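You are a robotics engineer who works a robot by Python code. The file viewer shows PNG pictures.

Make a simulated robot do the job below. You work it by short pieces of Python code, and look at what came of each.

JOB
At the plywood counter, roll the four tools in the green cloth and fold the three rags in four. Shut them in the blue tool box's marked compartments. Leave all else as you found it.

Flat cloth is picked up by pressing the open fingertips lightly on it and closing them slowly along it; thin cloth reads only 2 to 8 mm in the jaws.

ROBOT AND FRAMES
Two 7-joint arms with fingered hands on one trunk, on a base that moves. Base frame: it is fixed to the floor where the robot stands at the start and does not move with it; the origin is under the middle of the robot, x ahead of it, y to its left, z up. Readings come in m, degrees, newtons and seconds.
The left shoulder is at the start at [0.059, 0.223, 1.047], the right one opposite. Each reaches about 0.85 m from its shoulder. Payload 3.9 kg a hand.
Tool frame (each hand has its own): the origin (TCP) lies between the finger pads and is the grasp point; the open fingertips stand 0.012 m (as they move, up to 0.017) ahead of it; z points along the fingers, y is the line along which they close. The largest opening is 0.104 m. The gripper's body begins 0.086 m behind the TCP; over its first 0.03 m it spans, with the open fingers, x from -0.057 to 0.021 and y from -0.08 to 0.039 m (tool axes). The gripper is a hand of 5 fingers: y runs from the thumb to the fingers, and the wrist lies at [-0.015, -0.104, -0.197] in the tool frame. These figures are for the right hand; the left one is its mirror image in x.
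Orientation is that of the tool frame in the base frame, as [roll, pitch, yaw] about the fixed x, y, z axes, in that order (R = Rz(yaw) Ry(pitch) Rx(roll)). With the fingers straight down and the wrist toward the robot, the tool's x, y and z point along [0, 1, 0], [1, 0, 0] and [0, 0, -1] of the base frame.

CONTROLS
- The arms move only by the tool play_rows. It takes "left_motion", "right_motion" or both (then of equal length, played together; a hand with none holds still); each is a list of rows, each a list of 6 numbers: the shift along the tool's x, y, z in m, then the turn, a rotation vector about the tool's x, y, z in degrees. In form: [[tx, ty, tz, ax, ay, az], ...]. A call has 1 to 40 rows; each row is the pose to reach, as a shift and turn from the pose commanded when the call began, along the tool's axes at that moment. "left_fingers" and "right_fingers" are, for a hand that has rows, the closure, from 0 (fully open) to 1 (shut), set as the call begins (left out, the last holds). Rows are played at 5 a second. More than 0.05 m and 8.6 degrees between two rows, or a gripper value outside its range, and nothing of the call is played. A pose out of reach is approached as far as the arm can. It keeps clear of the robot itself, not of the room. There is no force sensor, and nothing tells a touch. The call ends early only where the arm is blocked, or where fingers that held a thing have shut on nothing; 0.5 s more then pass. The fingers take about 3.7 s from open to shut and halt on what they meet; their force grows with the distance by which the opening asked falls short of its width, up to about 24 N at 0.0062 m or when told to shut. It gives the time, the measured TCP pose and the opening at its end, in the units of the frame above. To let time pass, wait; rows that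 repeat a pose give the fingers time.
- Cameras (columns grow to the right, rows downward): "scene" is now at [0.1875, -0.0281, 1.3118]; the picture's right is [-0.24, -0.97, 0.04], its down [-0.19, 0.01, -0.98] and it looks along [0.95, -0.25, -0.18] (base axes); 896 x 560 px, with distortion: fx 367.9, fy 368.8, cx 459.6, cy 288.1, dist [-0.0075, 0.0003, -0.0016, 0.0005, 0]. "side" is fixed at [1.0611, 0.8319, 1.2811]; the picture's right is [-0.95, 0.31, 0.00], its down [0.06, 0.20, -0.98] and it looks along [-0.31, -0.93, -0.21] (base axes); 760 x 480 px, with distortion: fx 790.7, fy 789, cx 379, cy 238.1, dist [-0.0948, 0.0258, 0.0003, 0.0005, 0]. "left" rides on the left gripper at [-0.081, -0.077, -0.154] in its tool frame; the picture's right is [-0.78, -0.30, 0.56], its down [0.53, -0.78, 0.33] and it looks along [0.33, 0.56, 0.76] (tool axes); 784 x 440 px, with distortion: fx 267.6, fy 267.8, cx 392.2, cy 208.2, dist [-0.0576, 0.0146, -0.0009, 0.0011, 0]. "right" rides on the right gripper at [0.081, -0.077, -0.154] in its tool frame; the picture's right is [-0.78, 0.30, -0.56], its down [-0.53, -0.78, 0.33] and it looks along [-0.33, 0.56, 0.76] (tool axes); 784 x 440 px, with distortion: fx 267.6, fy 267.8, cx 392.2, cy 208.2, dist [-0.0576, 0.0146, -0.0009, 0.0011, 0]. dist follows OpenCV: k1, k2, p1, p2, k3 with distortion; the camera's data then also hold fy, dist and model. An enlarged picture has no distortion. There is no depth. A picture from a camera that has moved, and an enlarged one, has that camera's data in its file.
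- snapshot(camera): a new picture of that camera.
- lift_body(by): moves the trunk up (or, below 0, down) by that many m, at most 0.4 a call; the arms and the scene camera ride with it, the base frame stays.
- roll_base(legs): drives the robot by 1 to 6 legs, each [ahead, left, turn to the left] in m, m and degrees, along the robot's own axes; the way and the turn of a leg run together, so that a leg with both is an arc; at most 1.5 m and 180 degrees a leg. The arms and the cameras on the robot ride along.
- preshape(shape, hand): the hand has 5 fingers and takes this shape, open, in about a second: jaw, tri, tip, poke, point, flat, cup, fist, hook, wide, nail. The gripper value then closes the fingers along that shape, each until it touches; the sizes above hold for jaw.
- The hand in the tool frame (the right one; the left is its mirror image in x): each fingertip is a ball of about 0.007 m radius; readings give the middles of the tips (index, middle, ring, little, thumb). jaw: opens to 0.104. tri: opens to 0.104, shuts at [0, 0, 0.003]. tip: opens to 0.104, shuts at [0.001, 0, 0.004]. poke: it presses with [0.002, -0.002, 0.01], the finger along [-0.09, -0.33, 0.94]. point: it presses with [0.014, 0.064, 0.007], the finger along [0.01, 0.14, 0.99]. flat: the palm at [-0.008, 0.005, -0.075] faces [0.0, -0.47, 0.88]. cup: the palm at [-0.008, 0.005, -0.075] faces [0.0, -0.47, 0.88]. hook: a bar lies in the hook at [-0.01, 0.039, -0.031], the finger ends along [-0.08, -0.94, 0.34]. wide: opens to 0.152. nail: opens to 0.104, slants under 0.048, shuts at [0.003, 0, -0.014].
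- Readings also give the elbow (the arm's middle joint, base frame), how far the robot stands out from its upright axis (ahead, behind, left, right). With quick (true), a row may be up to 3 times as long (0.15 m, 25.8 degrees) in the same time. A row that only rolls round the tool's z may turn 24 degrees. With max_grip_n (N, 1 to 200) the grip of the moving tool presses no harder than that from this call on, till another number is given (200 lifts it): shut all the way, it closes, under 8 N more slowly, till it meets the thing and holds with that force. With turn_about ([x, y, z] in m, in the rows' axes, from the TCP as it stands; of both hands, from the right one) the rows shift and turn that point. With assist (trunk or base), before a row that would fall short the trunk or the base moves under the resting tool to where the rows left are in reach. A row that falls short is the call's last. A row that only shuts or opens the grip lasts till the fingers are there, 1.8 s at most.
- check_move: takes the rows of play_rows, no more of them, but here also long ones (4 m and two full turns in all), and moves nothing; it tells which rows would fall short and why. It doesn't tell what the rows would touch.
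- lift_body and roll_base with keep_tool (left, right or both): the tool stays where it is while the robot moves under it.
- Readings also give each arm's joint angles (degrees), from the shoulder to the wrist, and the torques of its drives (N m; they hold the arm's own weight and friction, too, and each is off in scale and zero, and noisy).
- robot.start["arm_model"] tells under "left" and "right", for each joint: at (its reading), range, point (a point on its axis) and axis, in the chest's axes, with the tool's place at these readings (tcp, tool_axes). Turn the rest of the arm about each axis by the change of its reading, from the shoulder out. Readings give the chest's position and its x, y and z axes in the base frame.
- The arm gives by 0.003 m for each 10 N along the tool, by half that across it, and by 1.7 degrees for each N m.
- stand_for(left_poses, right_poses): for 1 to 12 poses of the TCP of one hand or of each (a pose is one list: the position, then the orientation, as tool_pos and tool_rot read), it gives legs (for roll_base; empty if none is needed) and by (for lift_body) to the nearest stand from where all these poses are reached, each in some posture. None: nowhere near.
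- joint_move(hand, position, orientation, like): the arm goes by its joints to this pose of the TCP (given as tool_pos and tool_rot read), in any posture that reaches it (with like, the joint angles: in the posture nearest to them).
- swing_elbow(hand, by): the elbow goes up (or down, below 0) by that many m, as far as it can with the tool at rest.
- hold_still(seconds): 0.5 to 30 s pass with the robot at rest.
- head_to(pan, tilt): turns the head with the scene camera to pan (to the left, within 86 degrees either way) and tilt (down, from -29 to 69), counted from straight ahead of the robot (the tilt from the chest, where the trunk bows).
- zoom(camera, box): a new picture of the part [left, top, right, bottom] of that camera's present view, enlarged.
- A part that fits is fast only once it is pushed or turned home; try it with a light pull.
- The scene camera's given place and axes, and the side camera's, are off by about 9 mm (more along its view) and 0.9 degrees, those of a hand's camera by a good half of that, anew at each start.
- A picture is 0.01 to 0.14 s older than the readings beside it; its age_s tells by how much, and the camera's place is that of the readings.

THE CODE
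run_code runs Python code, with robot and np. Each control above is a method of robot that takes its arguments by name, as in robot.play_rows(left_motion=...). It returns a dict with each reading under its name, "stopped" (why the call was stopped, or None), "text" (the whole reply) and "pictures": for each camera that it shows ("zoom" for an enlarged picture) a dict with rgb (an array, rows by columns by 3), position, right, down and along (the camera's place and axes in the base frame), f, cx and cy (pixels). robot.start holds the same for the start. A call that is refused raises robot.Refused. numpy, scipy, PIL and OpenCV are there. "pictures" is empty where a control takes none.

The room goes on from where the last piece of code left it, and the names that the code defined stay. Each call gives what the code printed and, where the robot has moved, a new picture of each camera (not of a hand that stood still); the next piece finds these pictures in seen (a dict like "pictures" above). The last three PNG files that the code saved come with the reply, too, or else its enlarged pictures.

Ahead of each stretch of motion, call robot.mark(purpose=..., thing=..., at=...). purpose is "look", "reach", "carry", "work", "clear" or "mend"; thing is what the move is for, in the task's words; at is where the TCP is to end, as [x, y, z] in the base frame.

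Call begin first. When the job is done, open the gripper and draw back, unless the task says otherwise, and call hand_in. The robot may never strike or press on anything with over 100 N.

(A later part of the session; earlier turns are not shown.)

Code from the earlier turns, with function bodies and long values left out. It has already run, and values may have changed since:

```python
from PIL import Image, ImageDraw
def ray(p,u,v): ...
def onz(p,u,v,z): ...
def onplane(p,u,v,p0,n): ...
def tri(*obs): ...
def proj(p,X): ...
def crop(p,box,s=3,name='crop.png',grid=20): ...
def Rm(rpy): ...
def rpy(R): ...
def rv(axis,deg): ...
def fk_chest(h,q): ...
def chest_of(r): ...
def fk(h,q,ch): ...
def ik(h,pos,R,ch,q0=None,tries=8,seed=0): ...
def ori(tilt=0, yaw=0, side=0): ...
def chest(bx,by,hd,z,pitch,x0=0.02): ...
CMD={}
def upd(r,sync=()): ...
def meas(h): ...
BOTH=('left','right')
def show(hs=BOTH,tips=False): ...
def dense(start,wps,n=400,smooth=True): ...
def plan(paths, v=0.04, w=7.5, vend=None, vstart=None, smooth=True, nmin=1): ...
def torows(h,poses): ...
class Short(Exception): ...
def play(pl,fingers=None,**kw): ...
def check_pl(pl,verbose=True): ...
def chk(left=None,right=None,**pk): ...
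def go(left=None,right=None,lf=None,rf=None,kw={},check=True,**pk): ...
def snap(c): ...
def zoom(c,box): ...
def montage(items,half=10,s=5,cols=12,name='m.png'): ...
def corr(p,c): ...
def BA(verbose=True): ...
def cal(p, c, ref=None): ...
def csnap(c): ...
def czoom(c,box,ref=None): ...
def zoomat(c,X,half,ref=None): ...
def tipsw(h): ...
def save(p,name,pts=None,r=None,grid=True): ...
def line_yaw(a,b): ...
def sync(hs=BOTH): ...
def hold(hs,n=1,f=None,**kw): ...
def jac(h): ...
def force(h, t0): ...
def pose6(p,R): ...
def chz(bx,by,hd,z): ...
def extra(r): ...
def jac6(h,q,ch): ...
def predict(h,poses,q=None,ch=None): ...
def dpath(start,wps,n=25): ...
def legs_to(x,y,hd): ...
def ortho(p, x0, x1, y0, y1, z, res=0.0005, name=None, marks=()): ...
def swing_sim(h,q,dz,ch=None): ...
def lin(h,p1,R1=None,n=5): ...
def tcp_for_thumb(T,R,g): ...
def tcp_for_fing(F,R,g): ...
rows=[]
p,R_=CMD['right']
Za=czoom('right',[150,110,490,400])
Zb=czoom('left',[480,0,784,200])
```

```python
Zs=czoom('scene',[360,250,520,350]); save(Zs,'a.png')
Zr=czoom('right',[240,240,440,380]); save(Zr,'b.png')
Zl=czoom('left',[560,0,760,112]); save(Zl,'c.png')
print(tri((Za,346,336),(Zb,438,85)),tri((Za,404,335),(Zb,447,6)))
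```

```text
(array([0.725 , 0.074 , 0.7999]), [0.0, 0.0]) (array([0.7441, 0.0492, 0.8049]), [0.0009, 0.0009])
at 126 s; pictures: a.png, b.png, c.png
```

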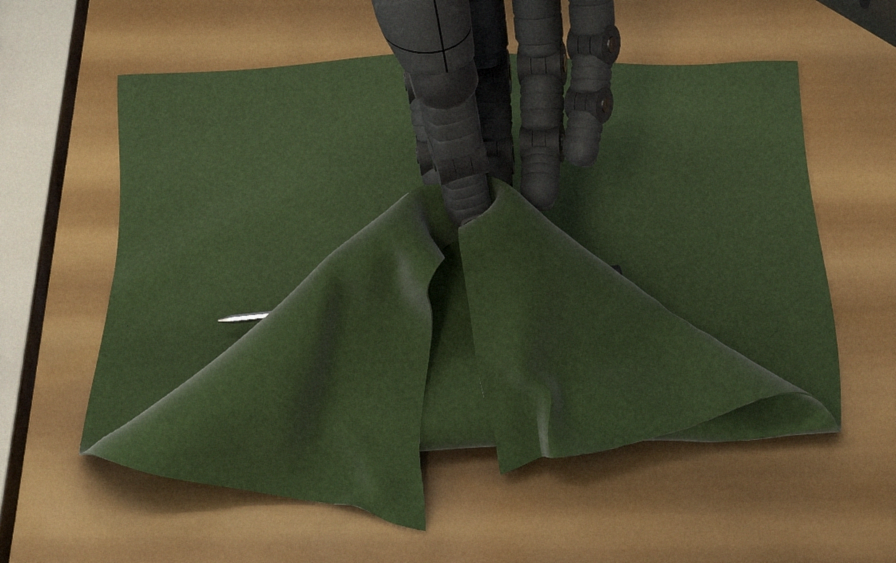

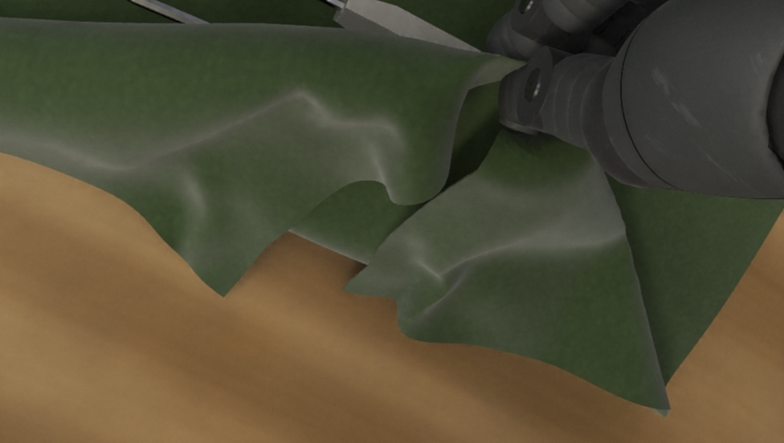

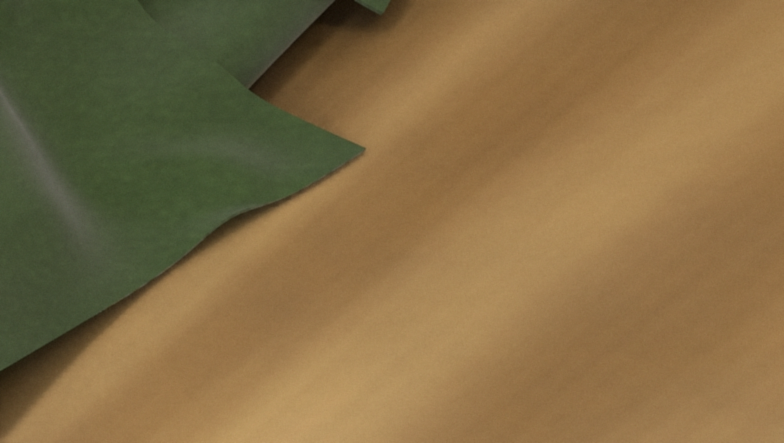

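```python
Rt=ori(22,5)
robot.mark(purpose='work',thing='green cloth',at=[0.79,0.066,0.818])
go(right=[([0.845,0.066,0.833],ori(27,5)),([0.842,0.066,0.8185],Rt),([0.79,0.064,0.818],Rt)],v=0.008,vstart=0.008,vend=0.005)
show(('right',),True)
Za=czoom('right',[150,110,490,400]); save(Za,'a.png')
Zs=czoom('scene',[360,250,520,370]); save(Zs,'b.png')
```

```text
t=128.7 stopped=None base=[0.366, 0.0157, 0.9] chest=[0.3362, 0.0216, 1.2359]
 right pos=[0.7902, 0.0645, 0.818] rot=[-157.9, 0.2, 95.1] gap=0.0 err=[0.2 0.5 0. ] 0.2deg q=[51.6, 8.0, -72.6, 81.8, 37.2, -86.5, 62.2] elbow=[0.637, -0.227, 1.036]
   tips=[[0.7908, 0.0704, 0.8132], [0.7934, 0.0531, 0.8106], [0.7914, 0.0368, 0.8173], [0.8002, 0.0237, 0.8278], [0.7837, 0.0602, 0.8156]] tq=[19.78, -2.24, 3.98, 2.43, -0.19, 0.15, 0.1]
at 129 s; pictures: scene, right, side, a.png, b.png
```

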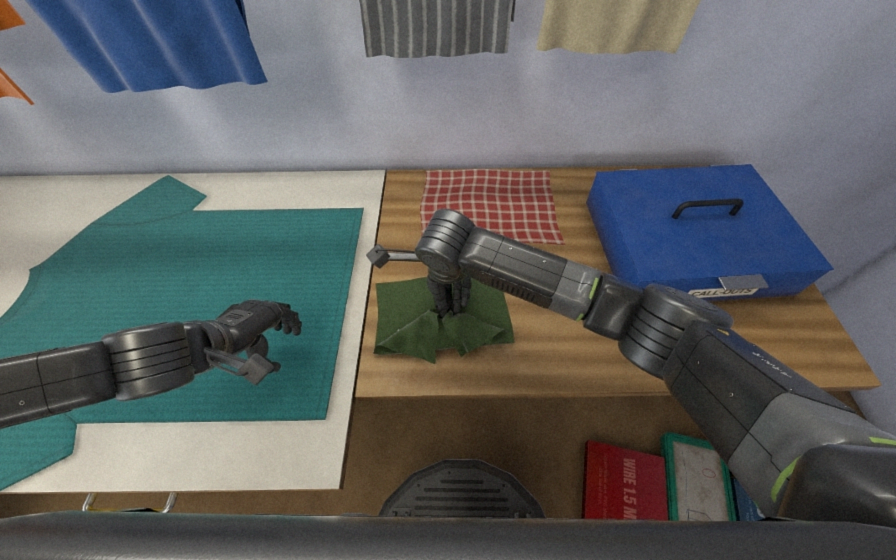

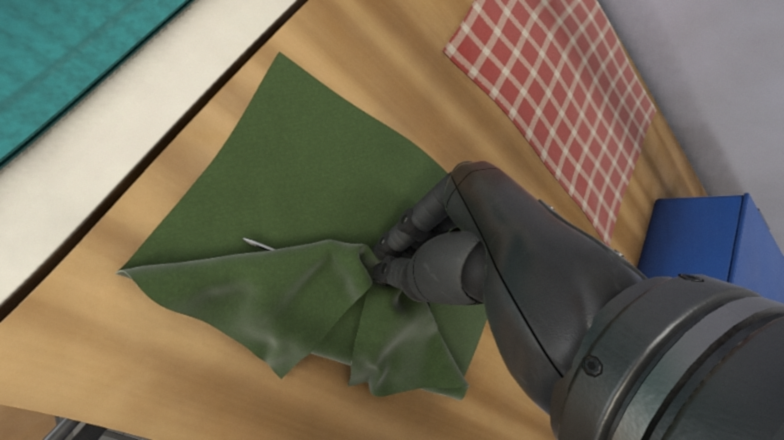

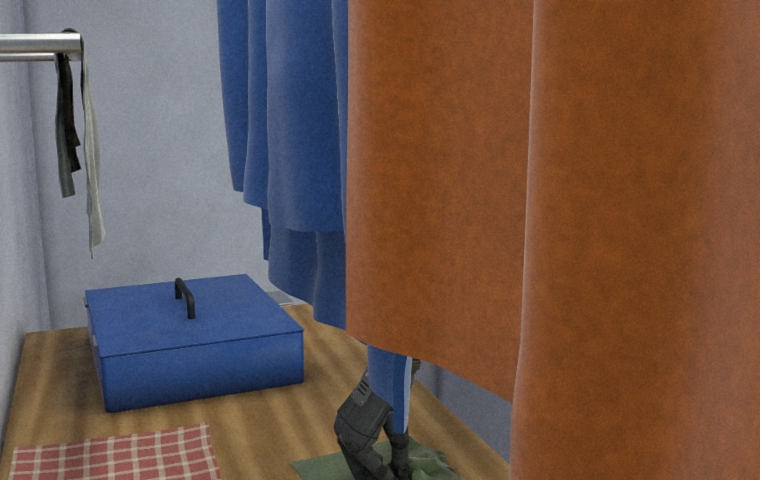

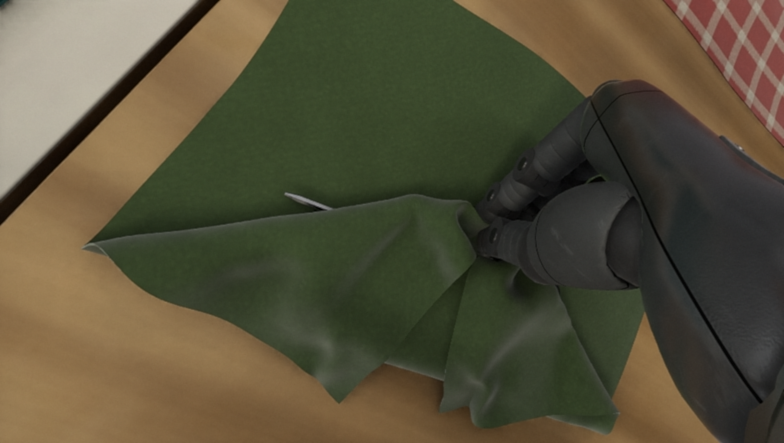

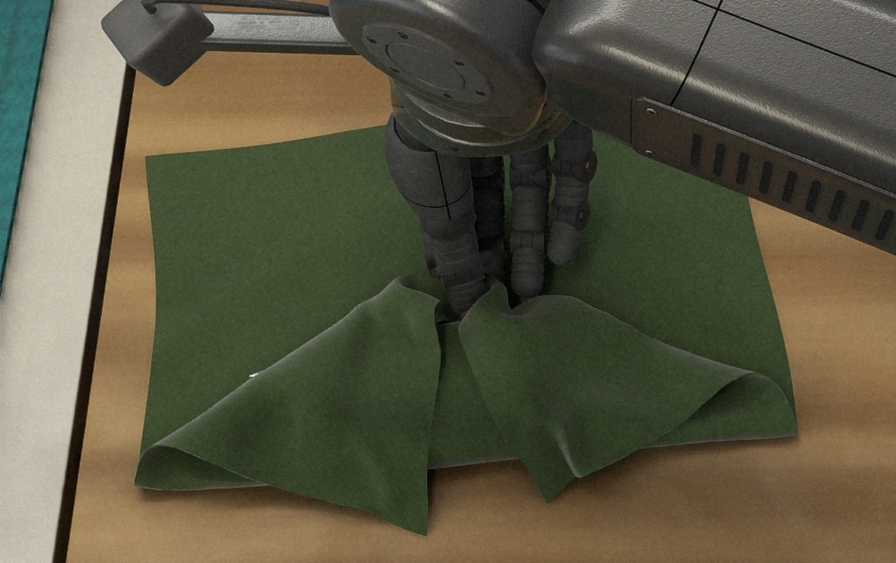

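```python
Lc,Rc=csnap('left'),csnap('right')
i1=ortho(Rc,0.66,0.94,-0.11,0.23,0.803); i2=ortho(Zs,0.66,0.94,-0.11,0.23,0.803)
im=Image.new('RGB',(i1.width*2,i1.height)); im.paste(i1,(0,0)); im.paste(i2,(i1.width,0)); im.save('c.png')
print('white tip',tri((Za,284,194),(Zs,249,377)),'left corner',tri((Za,340,404),(Zs,427,535)),'right corner',tri((Za,441,412),(Zs,548,503)),'fold',tri((Za,384,361),(Zs,430,468)),'peak',tri((Za,416,196),(Zs,401,277)))
Zl=czoom('left',[520,0,784,150]); save(Zl,'a.png')
```

```text
white tip (array([0.7489, 0.1467, 0.8083]), [0.0005, 0.0005]) left corner (array([0.6864, 0.072 , 0.8009]), [0.0006, 0.0006]) right corner (array([0.701 , 0.0256, 0.8002]), [0.0002, 0.0002]) fold (array([0.7115, 0.0705, 0.8088]), [0.0009, 0.0009]) peak (array([0.7835, 0.0957, 0.8195]), [0.0104, 0.0104])
at 129 s; pictures: c.png, a.png
```

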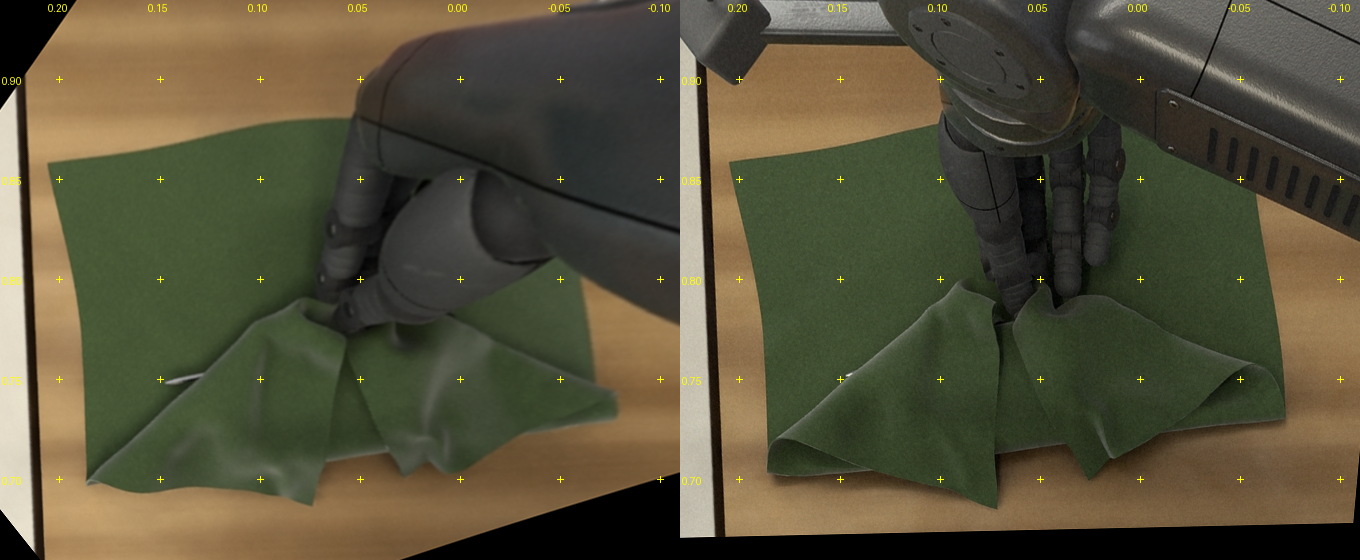

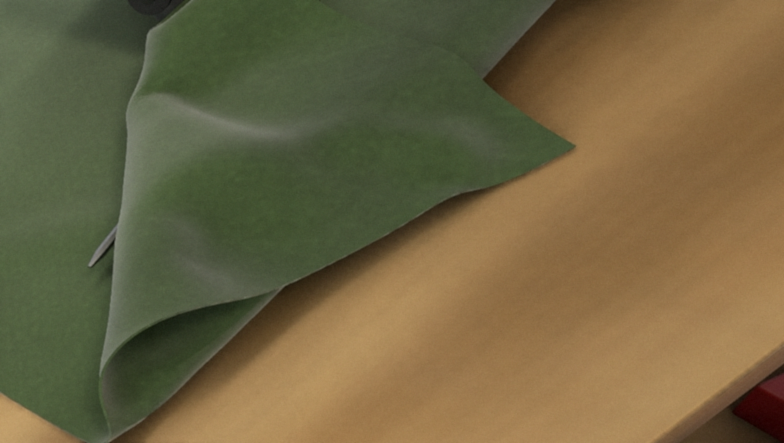

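```python
robot.mark(purpose='work',thing='green cloth',at=[0.748,0.056,0.813])
p,R_=CMD['right']
play({'right':lin('right',p+[0.007,0,0.001],n=3)},{'right':0.86})
go(right=[([0.80,0.064,0.835],ori(20,5)),([0.785,0.06,0.868],ori(10,6)),([0.748,0.056,0.862],ori(0,6))],rf=0.2,v=0.008,vstart=0.008,vend=0.008)
show(('right',),True)
Za=czoom('right',[150,130,490,420]); save(Za,'a.png')
Zl=czoom('left',[520,0,784,150]); save(Zl,'b.png')
```

```text
t=132.9 stopped=None base=[0.366, 0.0157, 0.9] chest=[0.3358, 0.0214, 1.2363]
 right pos=[0.7471, 0.0569, 0.8616] rot=[180.0, -0.2, 95.8] gap=0.0844 err=[-0.9  0.9 -0.4] 0.3deg q=[48.2, 15.9, -80.8, 109.9, 13.8, -92.5, 78.4] elbow=[0.619, -0.271, 1.024]
   tips=[[0.795, 0.0683, 0.8577], [0.7959, 0.0509, 0.8578], [0.7982, 0.0339, 0.8608], [0.7973, 0.0198, 0.8759], [0.6973, 0.0517, 0.8581]] tq=[17.11, -2.38, 4.42, 2.26, -0.75, 0.21, 0.05]
at 133 s; pictures: scene, right, side, a.png, b.png
```

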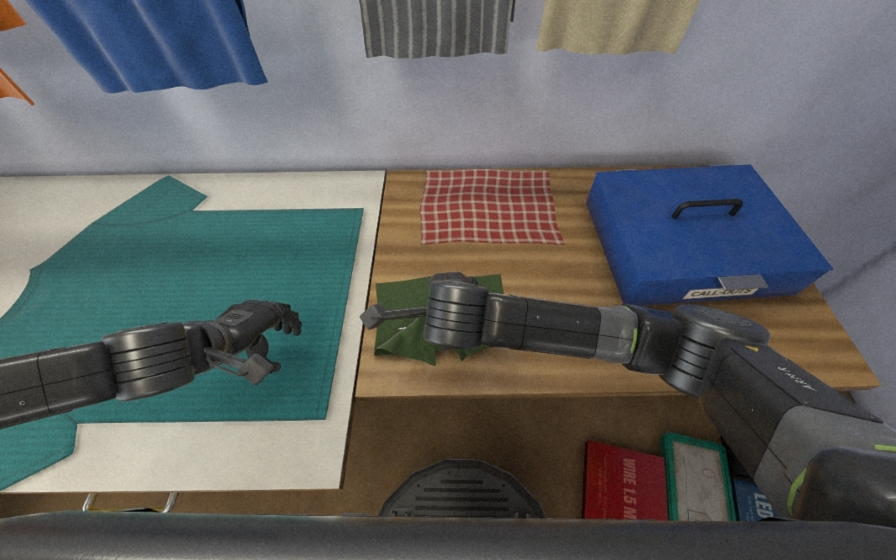

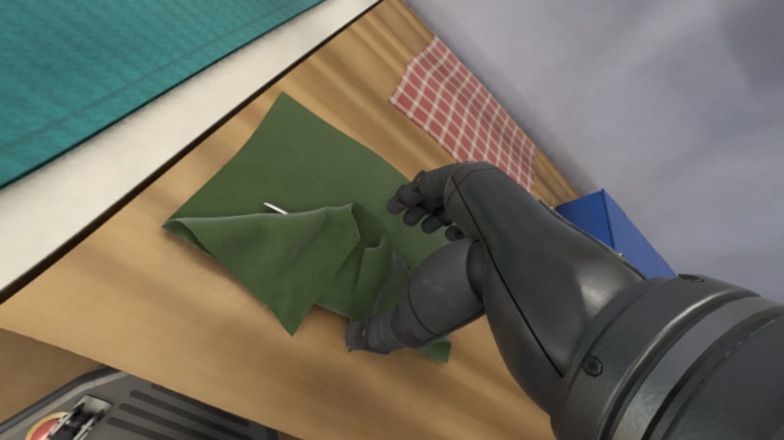

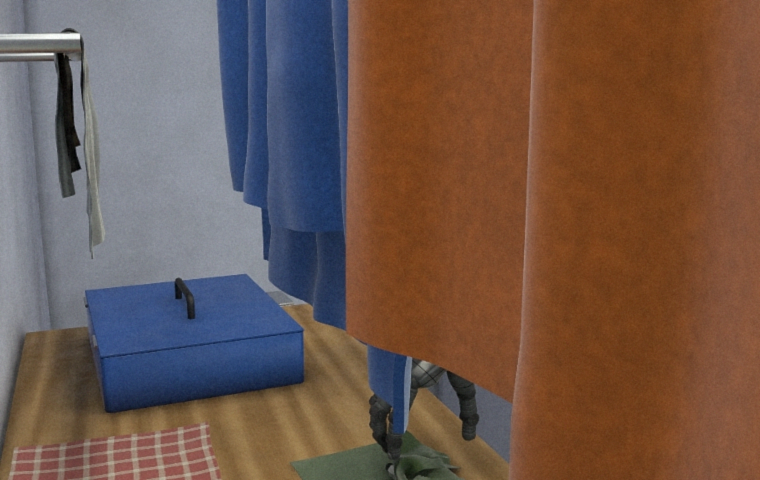

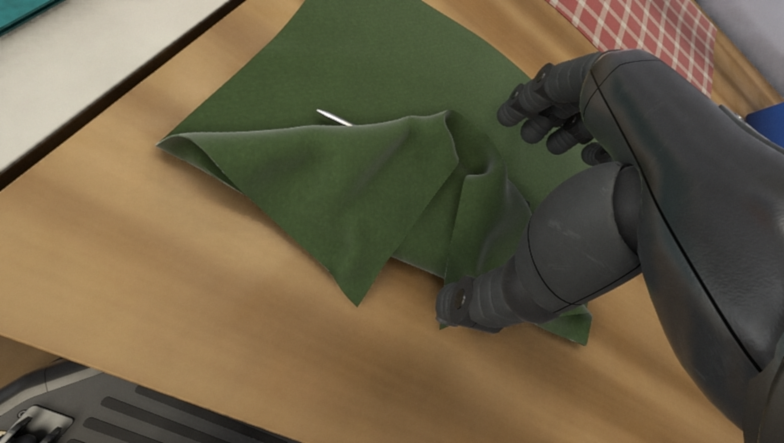

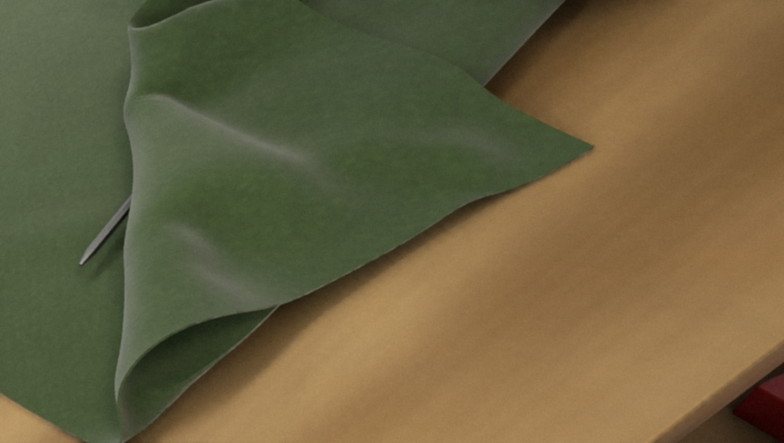

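```python
Rg=ori(-2,6)
go(right=[([0.749,0.054,0.8135],Rg)],v=0.012,vend=0.004)
rows=lin('right',[0.728,0.052,0.8135],n=10); rows+=[rows[-1]]*2
play({'right':rows},{'right':1.0},max_grip_n=12)
show(('right',),True)
Za=czoom('right',[150,130,490,420]); save(Za,'a.png')
Zl=czoom('left',[520,0,784,150]); save(Zl,'b.png')
Zs=czoom('side',[330,400,490,480]); save(Zs,'c.png')
```

```text
t=137.2 stopped=None base=[0.366, 0.0157, 0.9] chest=[0.3347, 0.0214, 1.2373]
 right pos=[0.7282, 0.0537, 0.8185] rot=[177.7, -0.2, 95.8] gap=0.0551 err=[0.2 1.7 5. ] 0.4deg q=[43.2, 17.0, -85.5, 108.5, 5.3, -88.3, 82.0] elbow=[0.598, -0.277, 1.005]
   tips=[[0.7577, 0.0638, 0.8158], [0.7602, 0.0459, 0.8166], [0.7623, 0.0292, 0.8197], [0.7737, 0.0145, 0.8319], [0.6893, 0.0489, 0.8141]] tq=[10.54, 0.51, 2.11, 0.67, 0.39, -0.05, -0.09]
at 137 s; pictures: scene, right, side, a.png, b.png, c.png
```

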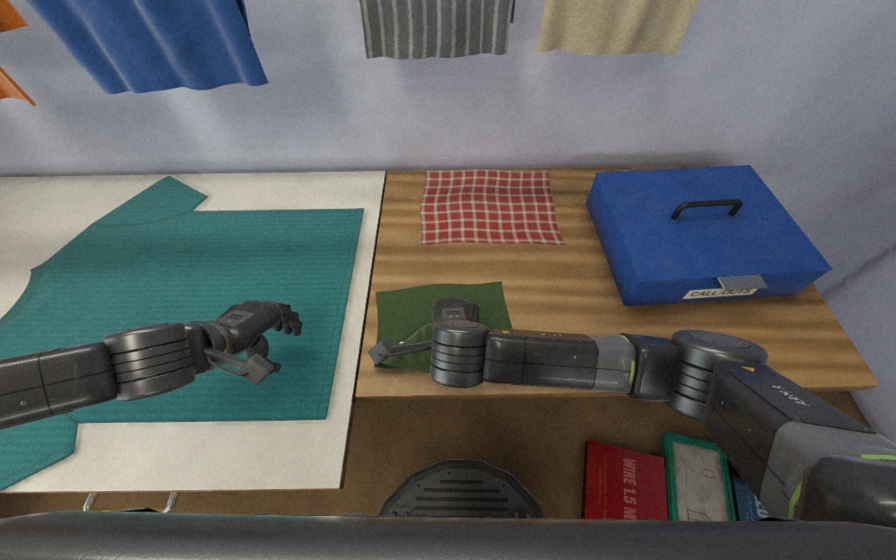

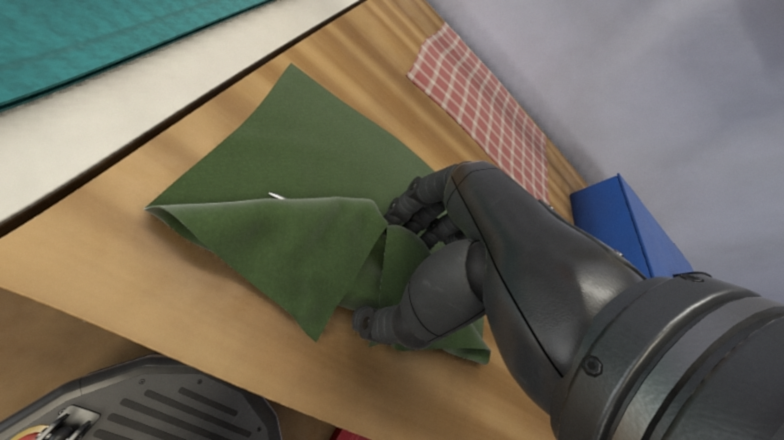

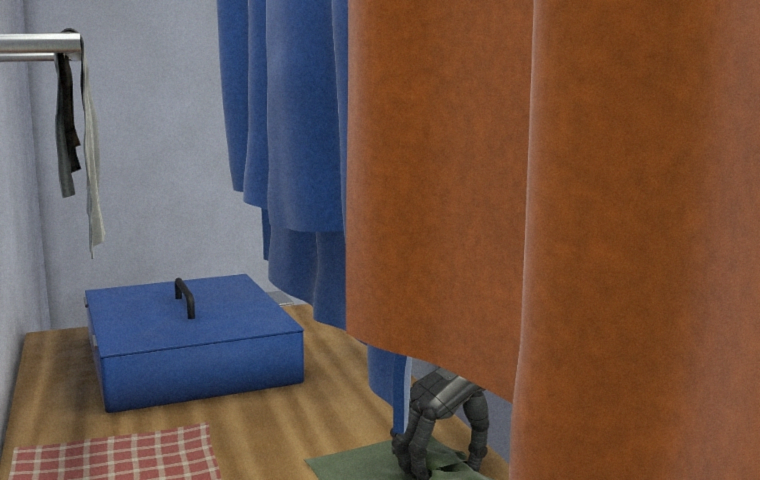

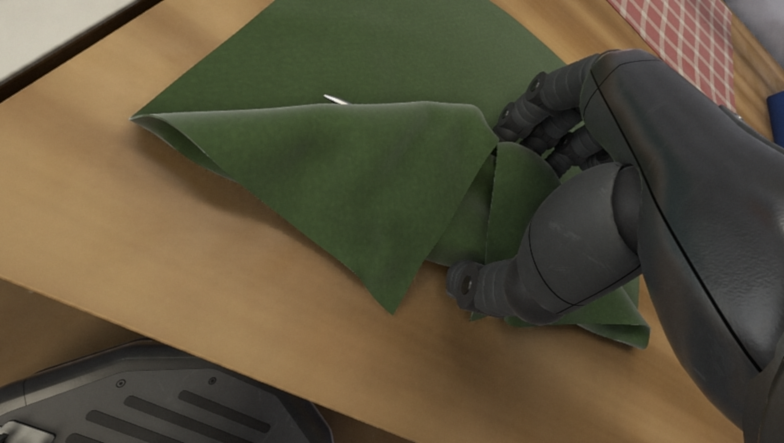

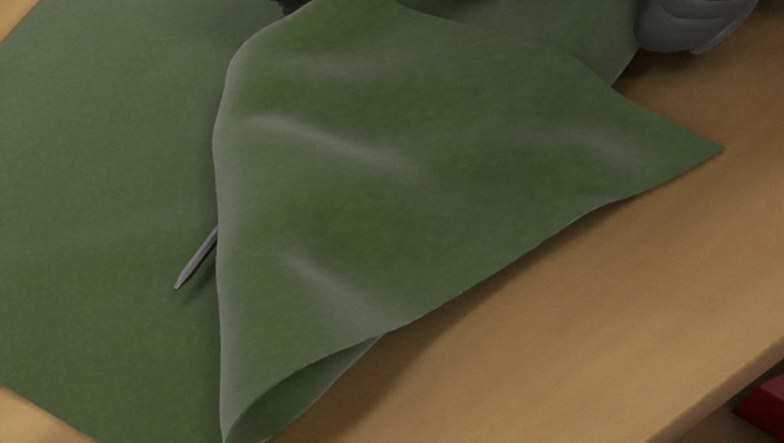

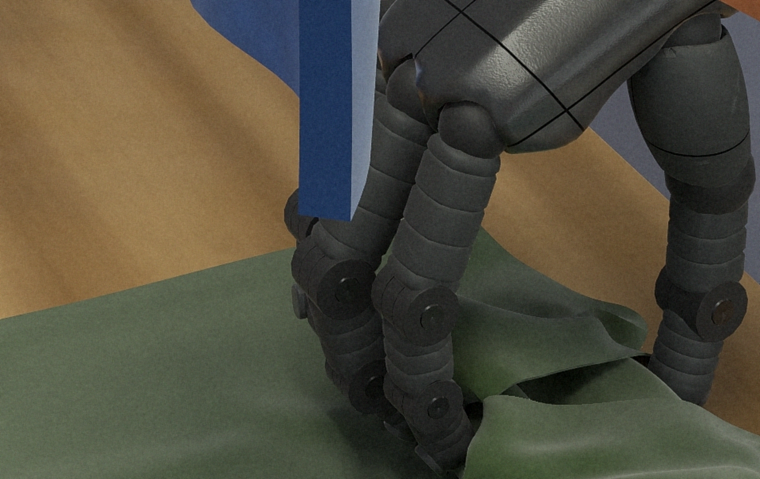

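```python
robot.mark(purpose='reach',thing='green cloth',at=[0.85,-0.025,0.81])
p,R_=CMD['right']
play({'right':lin('right',[0.728,0.053,0.819],n=3)},{'right':0.30},max_grip_n=20)
RR_=ori(0,14); RL_=ori(0,-4)
go(right=[([0.73,0.052,0.858],Rg),([0.80,-0.01,0.87],RR_),([0.845,-0.028,0.85],RR_)],left=[([0.72,0.29,0.88],RL_),([0.79,0.21,0.875],RL_),([0.83,0.178,0.85],RL_)],lf=0.615,v=0.025,vstart=0.01)
show(tips=True)
Lc,Rc=csnap('left'),csnap('right'); Zs=zoomat('scene',[0.78,0.06,0.80],120)
i1=ortho(Rc,0.64,0.92,-0.11,0.23,0.802,marks=tipsw('right')); i2=ortho(Lc,0.64,0.92,-0.11,0.23,0.802,marks=tipsw('left'))
im=Image.new('RGB',(i1.width*2,i1.height)); im.paste(i1,(0,0)); im.paste(i2,(i1.width,0)); im.save('c.png'); save(Zs,'a.png')
```

```text
t=141.7 stopped=None base=[0.366, 0.0157, 0.9] chest=[0.3372, 0.0199, 1.2371]
 left pos=[0.8296, 0.1781, 0.8495] rot=[179.9, 0.1, 85.9] gap=0.0414 err=[-0.4  0.1 -0.5] 0.2deg q=[62.9, 44.5, -91.1, 108.2, 27.9, -63.1, 75.0] elbow=[0.59, 0.461, 1.123]
   tips=[[0.8561, 0.1705, 0.8452], [0.8572, 0.1865, 0.8454], [0.8592, 0.2038, 0.8485], [0.8617, 0.2194, 0.8621], [0.8017, 0.1799, 0.8471]] tq=[18.49, 3.04, 5.94, 2.31, -0.6, 0.28, 0.03]
 right pos=[0.8443, -0.0272, 0.8495] rot=[-180.0, 0.0, 103.8] gap=0.0733 err=[-0.7  0.8 -0.5] 0.2deg q=[53.6, 29.1, -77.6, 100.4, 25.7, -68.9, 61.3] elbow=[0.62, -0.342, 1.064]
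   tips=[[0.8853, -0.0106, 0.8458], [0.8888, -0.028, 0.8459], [0.8926, -0.0437, 0.8481], [0.8954, -0.0581, 0.8613], [0.8008, -0.0374, 0.8462]] tq=[20.62, 0.39, 5.02, 1.54, -0.59, 0.45, 0.02]
at 142 s; pictures: scene, right, left, side, c.png, a.png
```

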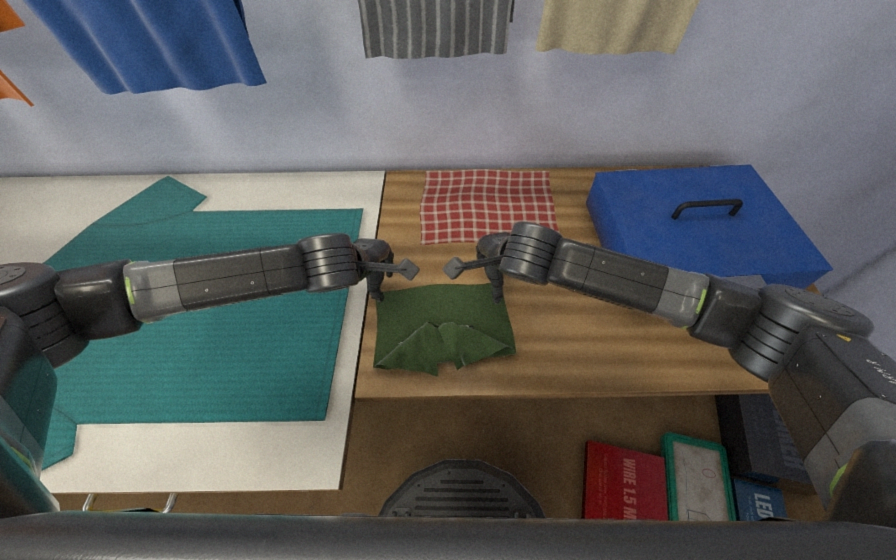

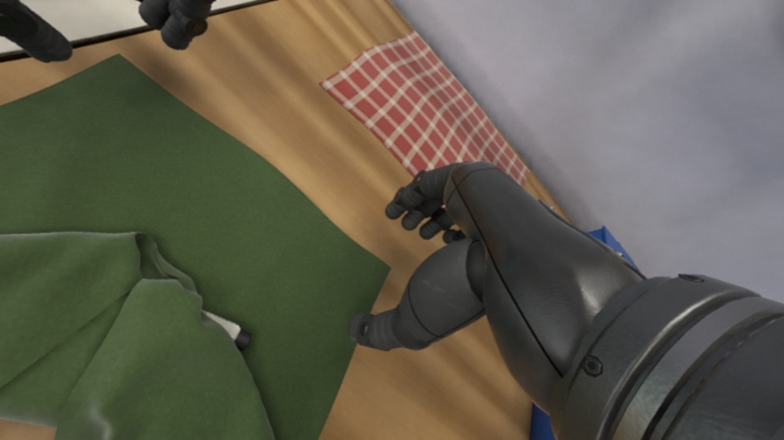

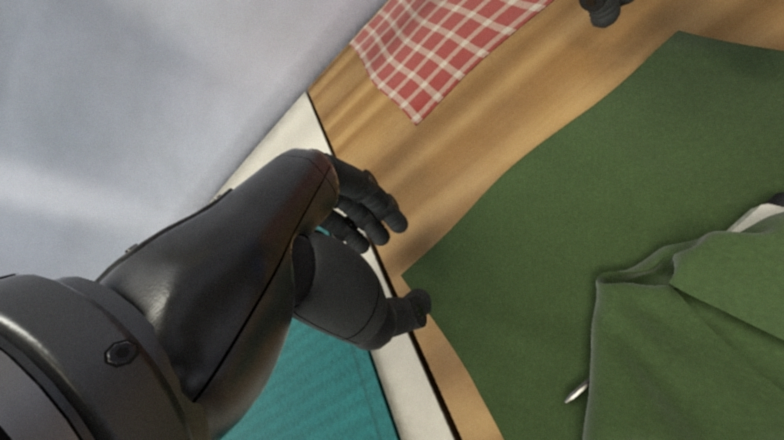

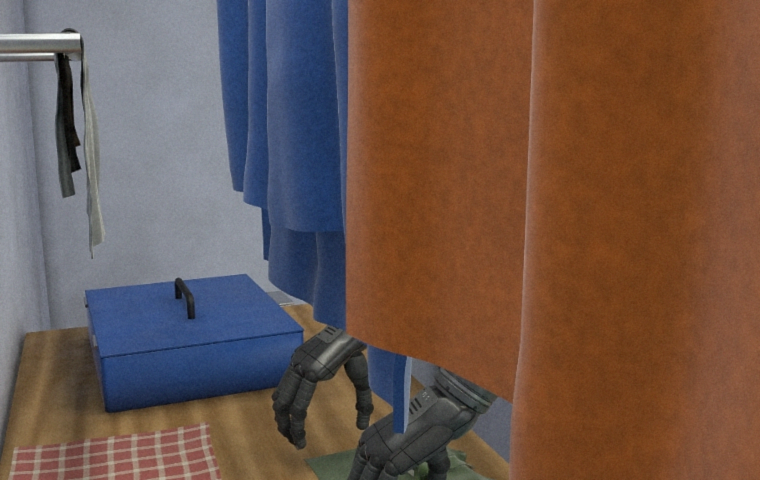

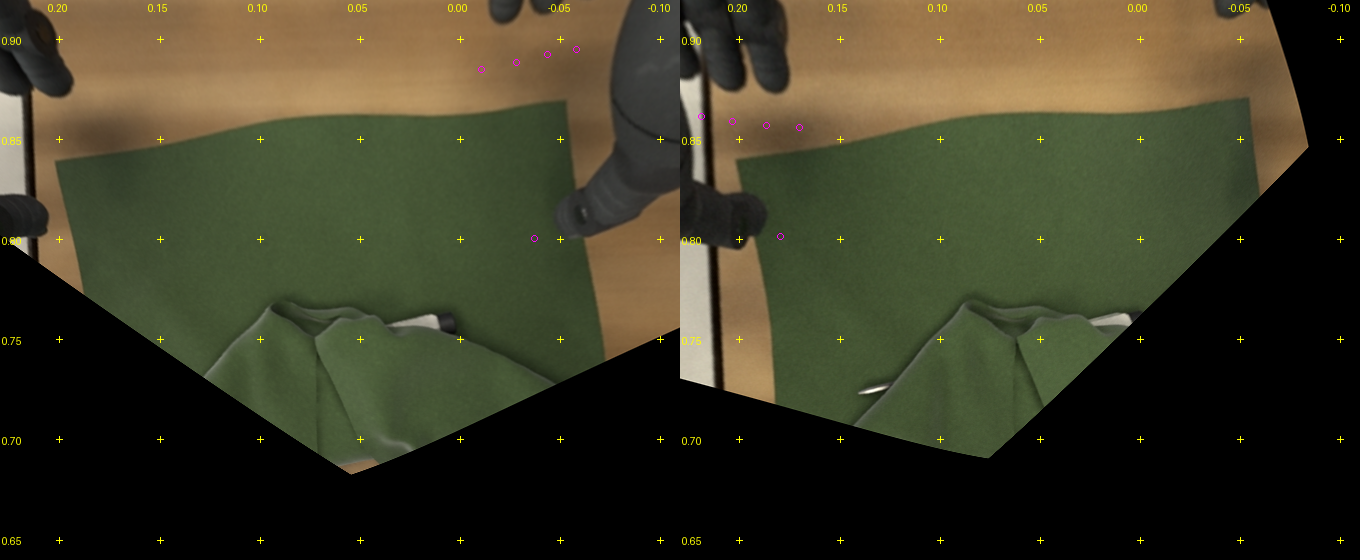

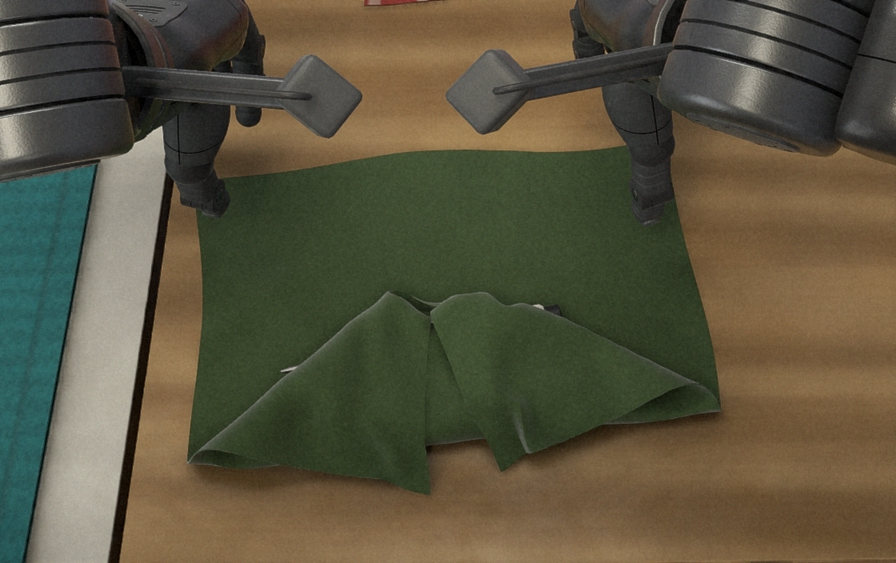

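```python
RL_=ori(0,-2); RR_=ori(0,14)
go(left=[([0.8225,0.172,0.825],RL_),([0.8225,0.172,0.809],RL_)],right=[([0.8435,-0.028,0.825],RR_),([0.8435,-0.028,0.8085],RR_)],rf=0.615,v=0.007,vstart=0.007,vend=0.003)
show(tips=True)
robot.mark(purpose='work',thing='green cloth',at=[0.825,-0.033,0.809])
def pinch_rows(h,d,n=8,dz=0.0):
    p,R_=CMD[h]; y=R_[:,1].copy(); y[2]=0; y/=np.linalg.norm(y)
    rows=lin(h,p+y*d+[0,0,dz],n=n); return rows+[rows[-1]]*2
play({h:pinch_rows(h,-0.019) for h in BOTH},{'left':1,'right':1},max_grip_n=20)
show(tips=True)
Za=zoomat('right',CMD['right'][0]+[0,0.01,0],100); save(Za,'a.png')
Za=zoomat('left',CMD['left'][0]+[0,-0.01,0],100); save(Za,'b.png')
```

```text
t=143.6 stopped=None base=[0.366, 0.0157, 0.9] chest=[0.3355, 0.0199, 1.2366]
 left pos=[0.8225, 0.1724, 0.8123] rot=[179.8, -0.1, 88.1] gap=0.0407 err=[0.  0.4 3.3] 0.2deg q=[59.3, 41.7, -93.0, 104.8, 22.3, -62.5, 80.0] elbow=[0.59, 0.449, 1.103]
   tips=[[0.8477, 0.1658, 0.809], [0.8497, 0.1819, 0.8083], [0.8511, 0.1993, 0.8114], [0.853, 0.2149, 0.8251], [0.7945, 0.1731, 0.8098]] tq=[12.84, 2.22, 3.77, 2.2, 0.03, 0.22, -0.05]
 right pos=[0.8429, -0.0266, 0.8117] rot=[-180.0, -0.1, 103.8] gap=0.0403 err=[-0.6  1.4  3.2] 0.2deg q=[50.2, 27.8, -78.5, 95.7, 22.2, -64.4, 61.5] elbow=[0.611, -0.336, 1.047]
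   tips=[[0.8678, -0.0151, 0.8075], [0.871, -0.0307, 0.8075], [0.8772, -0.0472, 0.8104], [0.882, -0.0613, 0.8236], [0.8159, -0.0332, 0.8089]] tq=[15.33, 1.0, 3.3, 0.89, -0.14, 0.13, -0.01]
t=146.2 stopped=None base=[0.366, 0.0157, 0.9] chest=[0.3355, 0.0201, 1.2364]
 left pos=[0.8031, 0.1729, 0.8124] rot=[-180.0, 0.0, 88.0] gap=0.0 err=[-0.4  0.2  3.4] 0.0deg q=[57.9, 43.3, -93.0, 108.6, 20.5, -64.4, 81.5] elbow=[0.582, 0.456, 1.1]
   tips=[[0.8058, 0.164, 0.808], [0.8034, 0.1842, 0.8086], [0.8049, 0.201, 0.8126], [0.8062, 0.2156, 0.8254], [0.7971, 0.1717, 0.8095]] tq=[14.32, 3.03, 3.49, 1.2, -0.08, -0.08, -0.11]
 right pos=[0.8244, -0.0296, 0.8127] rot=[179.7, -0.2, 104.1] gap=0.0 err=[-0.7  3.   4.2] 0.4deg q=[48.6, 29.7, -78.6, 100.1, 20.3, -65.9, 63.0] elbow=[0.602, -0.346, 1.044]
   tips=[[0.8263, -0.0194, 0.808], [0.8292, -0.0407, 0.8081], [0.8314, -0.0565, 0.8124], [0.8356, -0.071, 0.8254], [0.8178, -0.0298, 0.8088]] tq=[13.67, 2.7, 3.25, 0.27, -0.32, -0.09, 0.02]
at 146 s; pictures: scene, right, left, side, a.png, b.png
```

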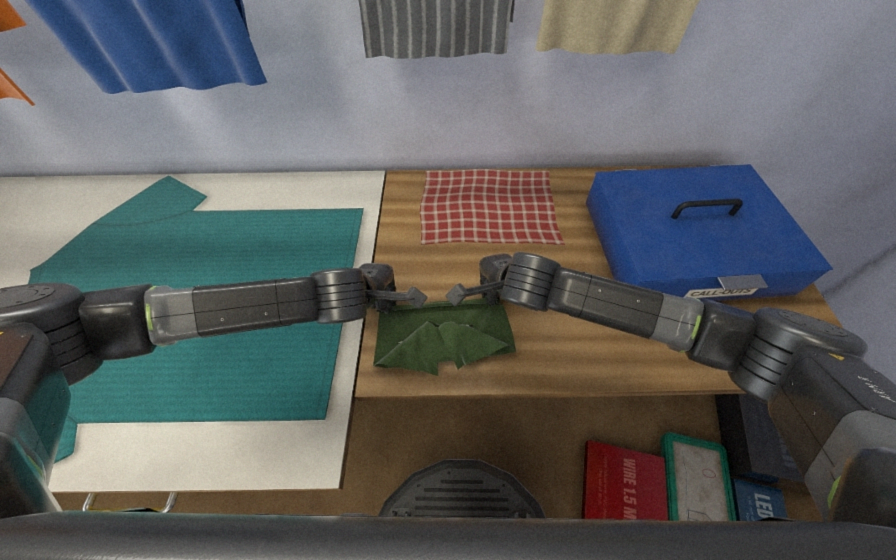

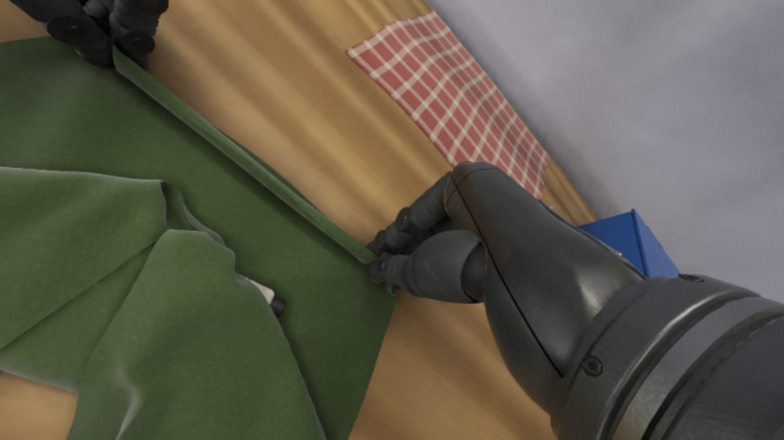

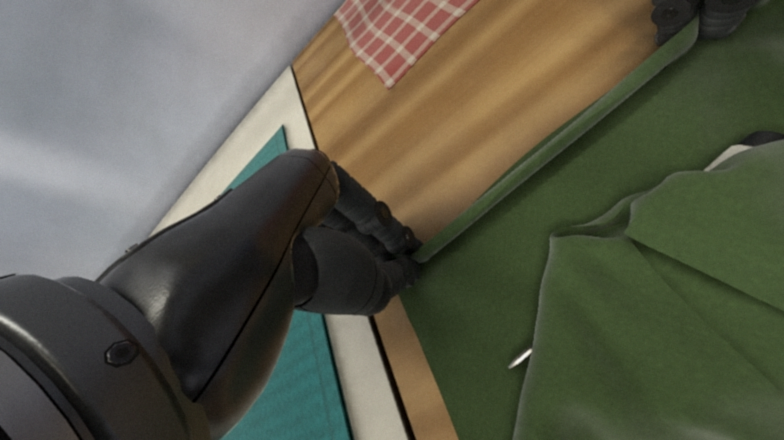

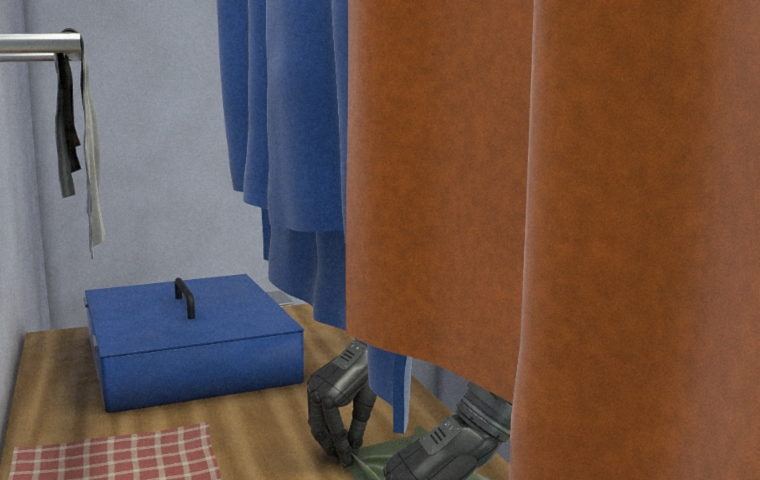

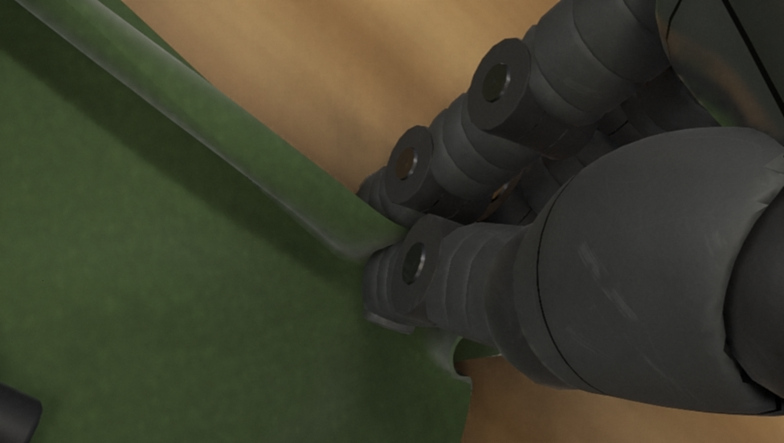

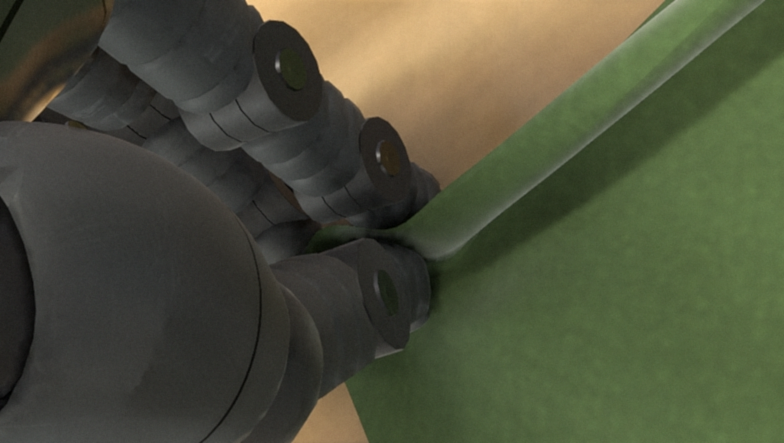

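```python
robot.mark(purpose='work',thing='green cloth',at=[0.725,-0.04,0.845])
arc=[(0.800,0.845,-6),(0.762,0.872,-16),(0.728,0.858,-25),(0.714,0.843,-30)]
wl=[([x-0.0105,0.172+(x-0.8135)*0.1,z],ori(t,-2)) for x,z,t in arc]; wr=[([x+0.0105,-0.031+(x-0.8135)*0.1,z],ori(t,14)) for x,z,t in arc]
go(left=wl,right=wr,v=0.012,vstart=0.005,vend=0.006)
show(tips=True)
Za=czoom('right',[100,90,490,400]); save(Za,'a.png')
Zs=zoomat('scene',[0.73,0.06,0.80],100); save(Zs,'b.png')
```

```text
t=150.2 stopped=None base=[0.366, 0.0157, 0.9] chest=[0.3354, 0.0196, 1.2368]
 left pos=[0.7027, 0.162, 0.8432] rot=[150.1, 0.1, 88.1] gap=0.0 err=[-0.8 -0.   0.2] 0.2deg q=[39.6, 47.4, -103.7, 127.6, -37.9, -84.9, 102.8] elbow=[0.515, 0.473, 1.051]
   tips=[[0.7072, 0.153, 0.8409], [0.7045, 0.173, 0.8402], [0.7042, 0.1901, 0.8437], [0.699, 0.205, 0.8552], [0.6989, 0.1607, 0.8377]] tq=[10.44, 3.57, 3.35, 5.19, -1.06, -0.16, 0.05]
 right pos=[0.7242, -0.0403, 0.8429] rot=[150.2, 0.1, 104.0] gap=0.0 err=[-0.3  0.6 -0.1] 0.2deg q=[29.1, 40.3, -86.9, 122.9, -36.5, -70.4, 87.2] elbow=[0.508, -0.398, 1.007]
   tips=[[0.7297, -0.0305, 0.8407], [0.7305, -0.0515, 0.8392], [0.7312, -0.0672, 0.8429], [0.7291, -0.0832, 0.8545], [0.7214, -0.0412, 0.8365]] tq=[10.98, 2.73, 3.4, 3.22, -1.05, 0.14, 0.05]
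at 150 s; pictures: scene, right, left, side, a.png, b.png
```

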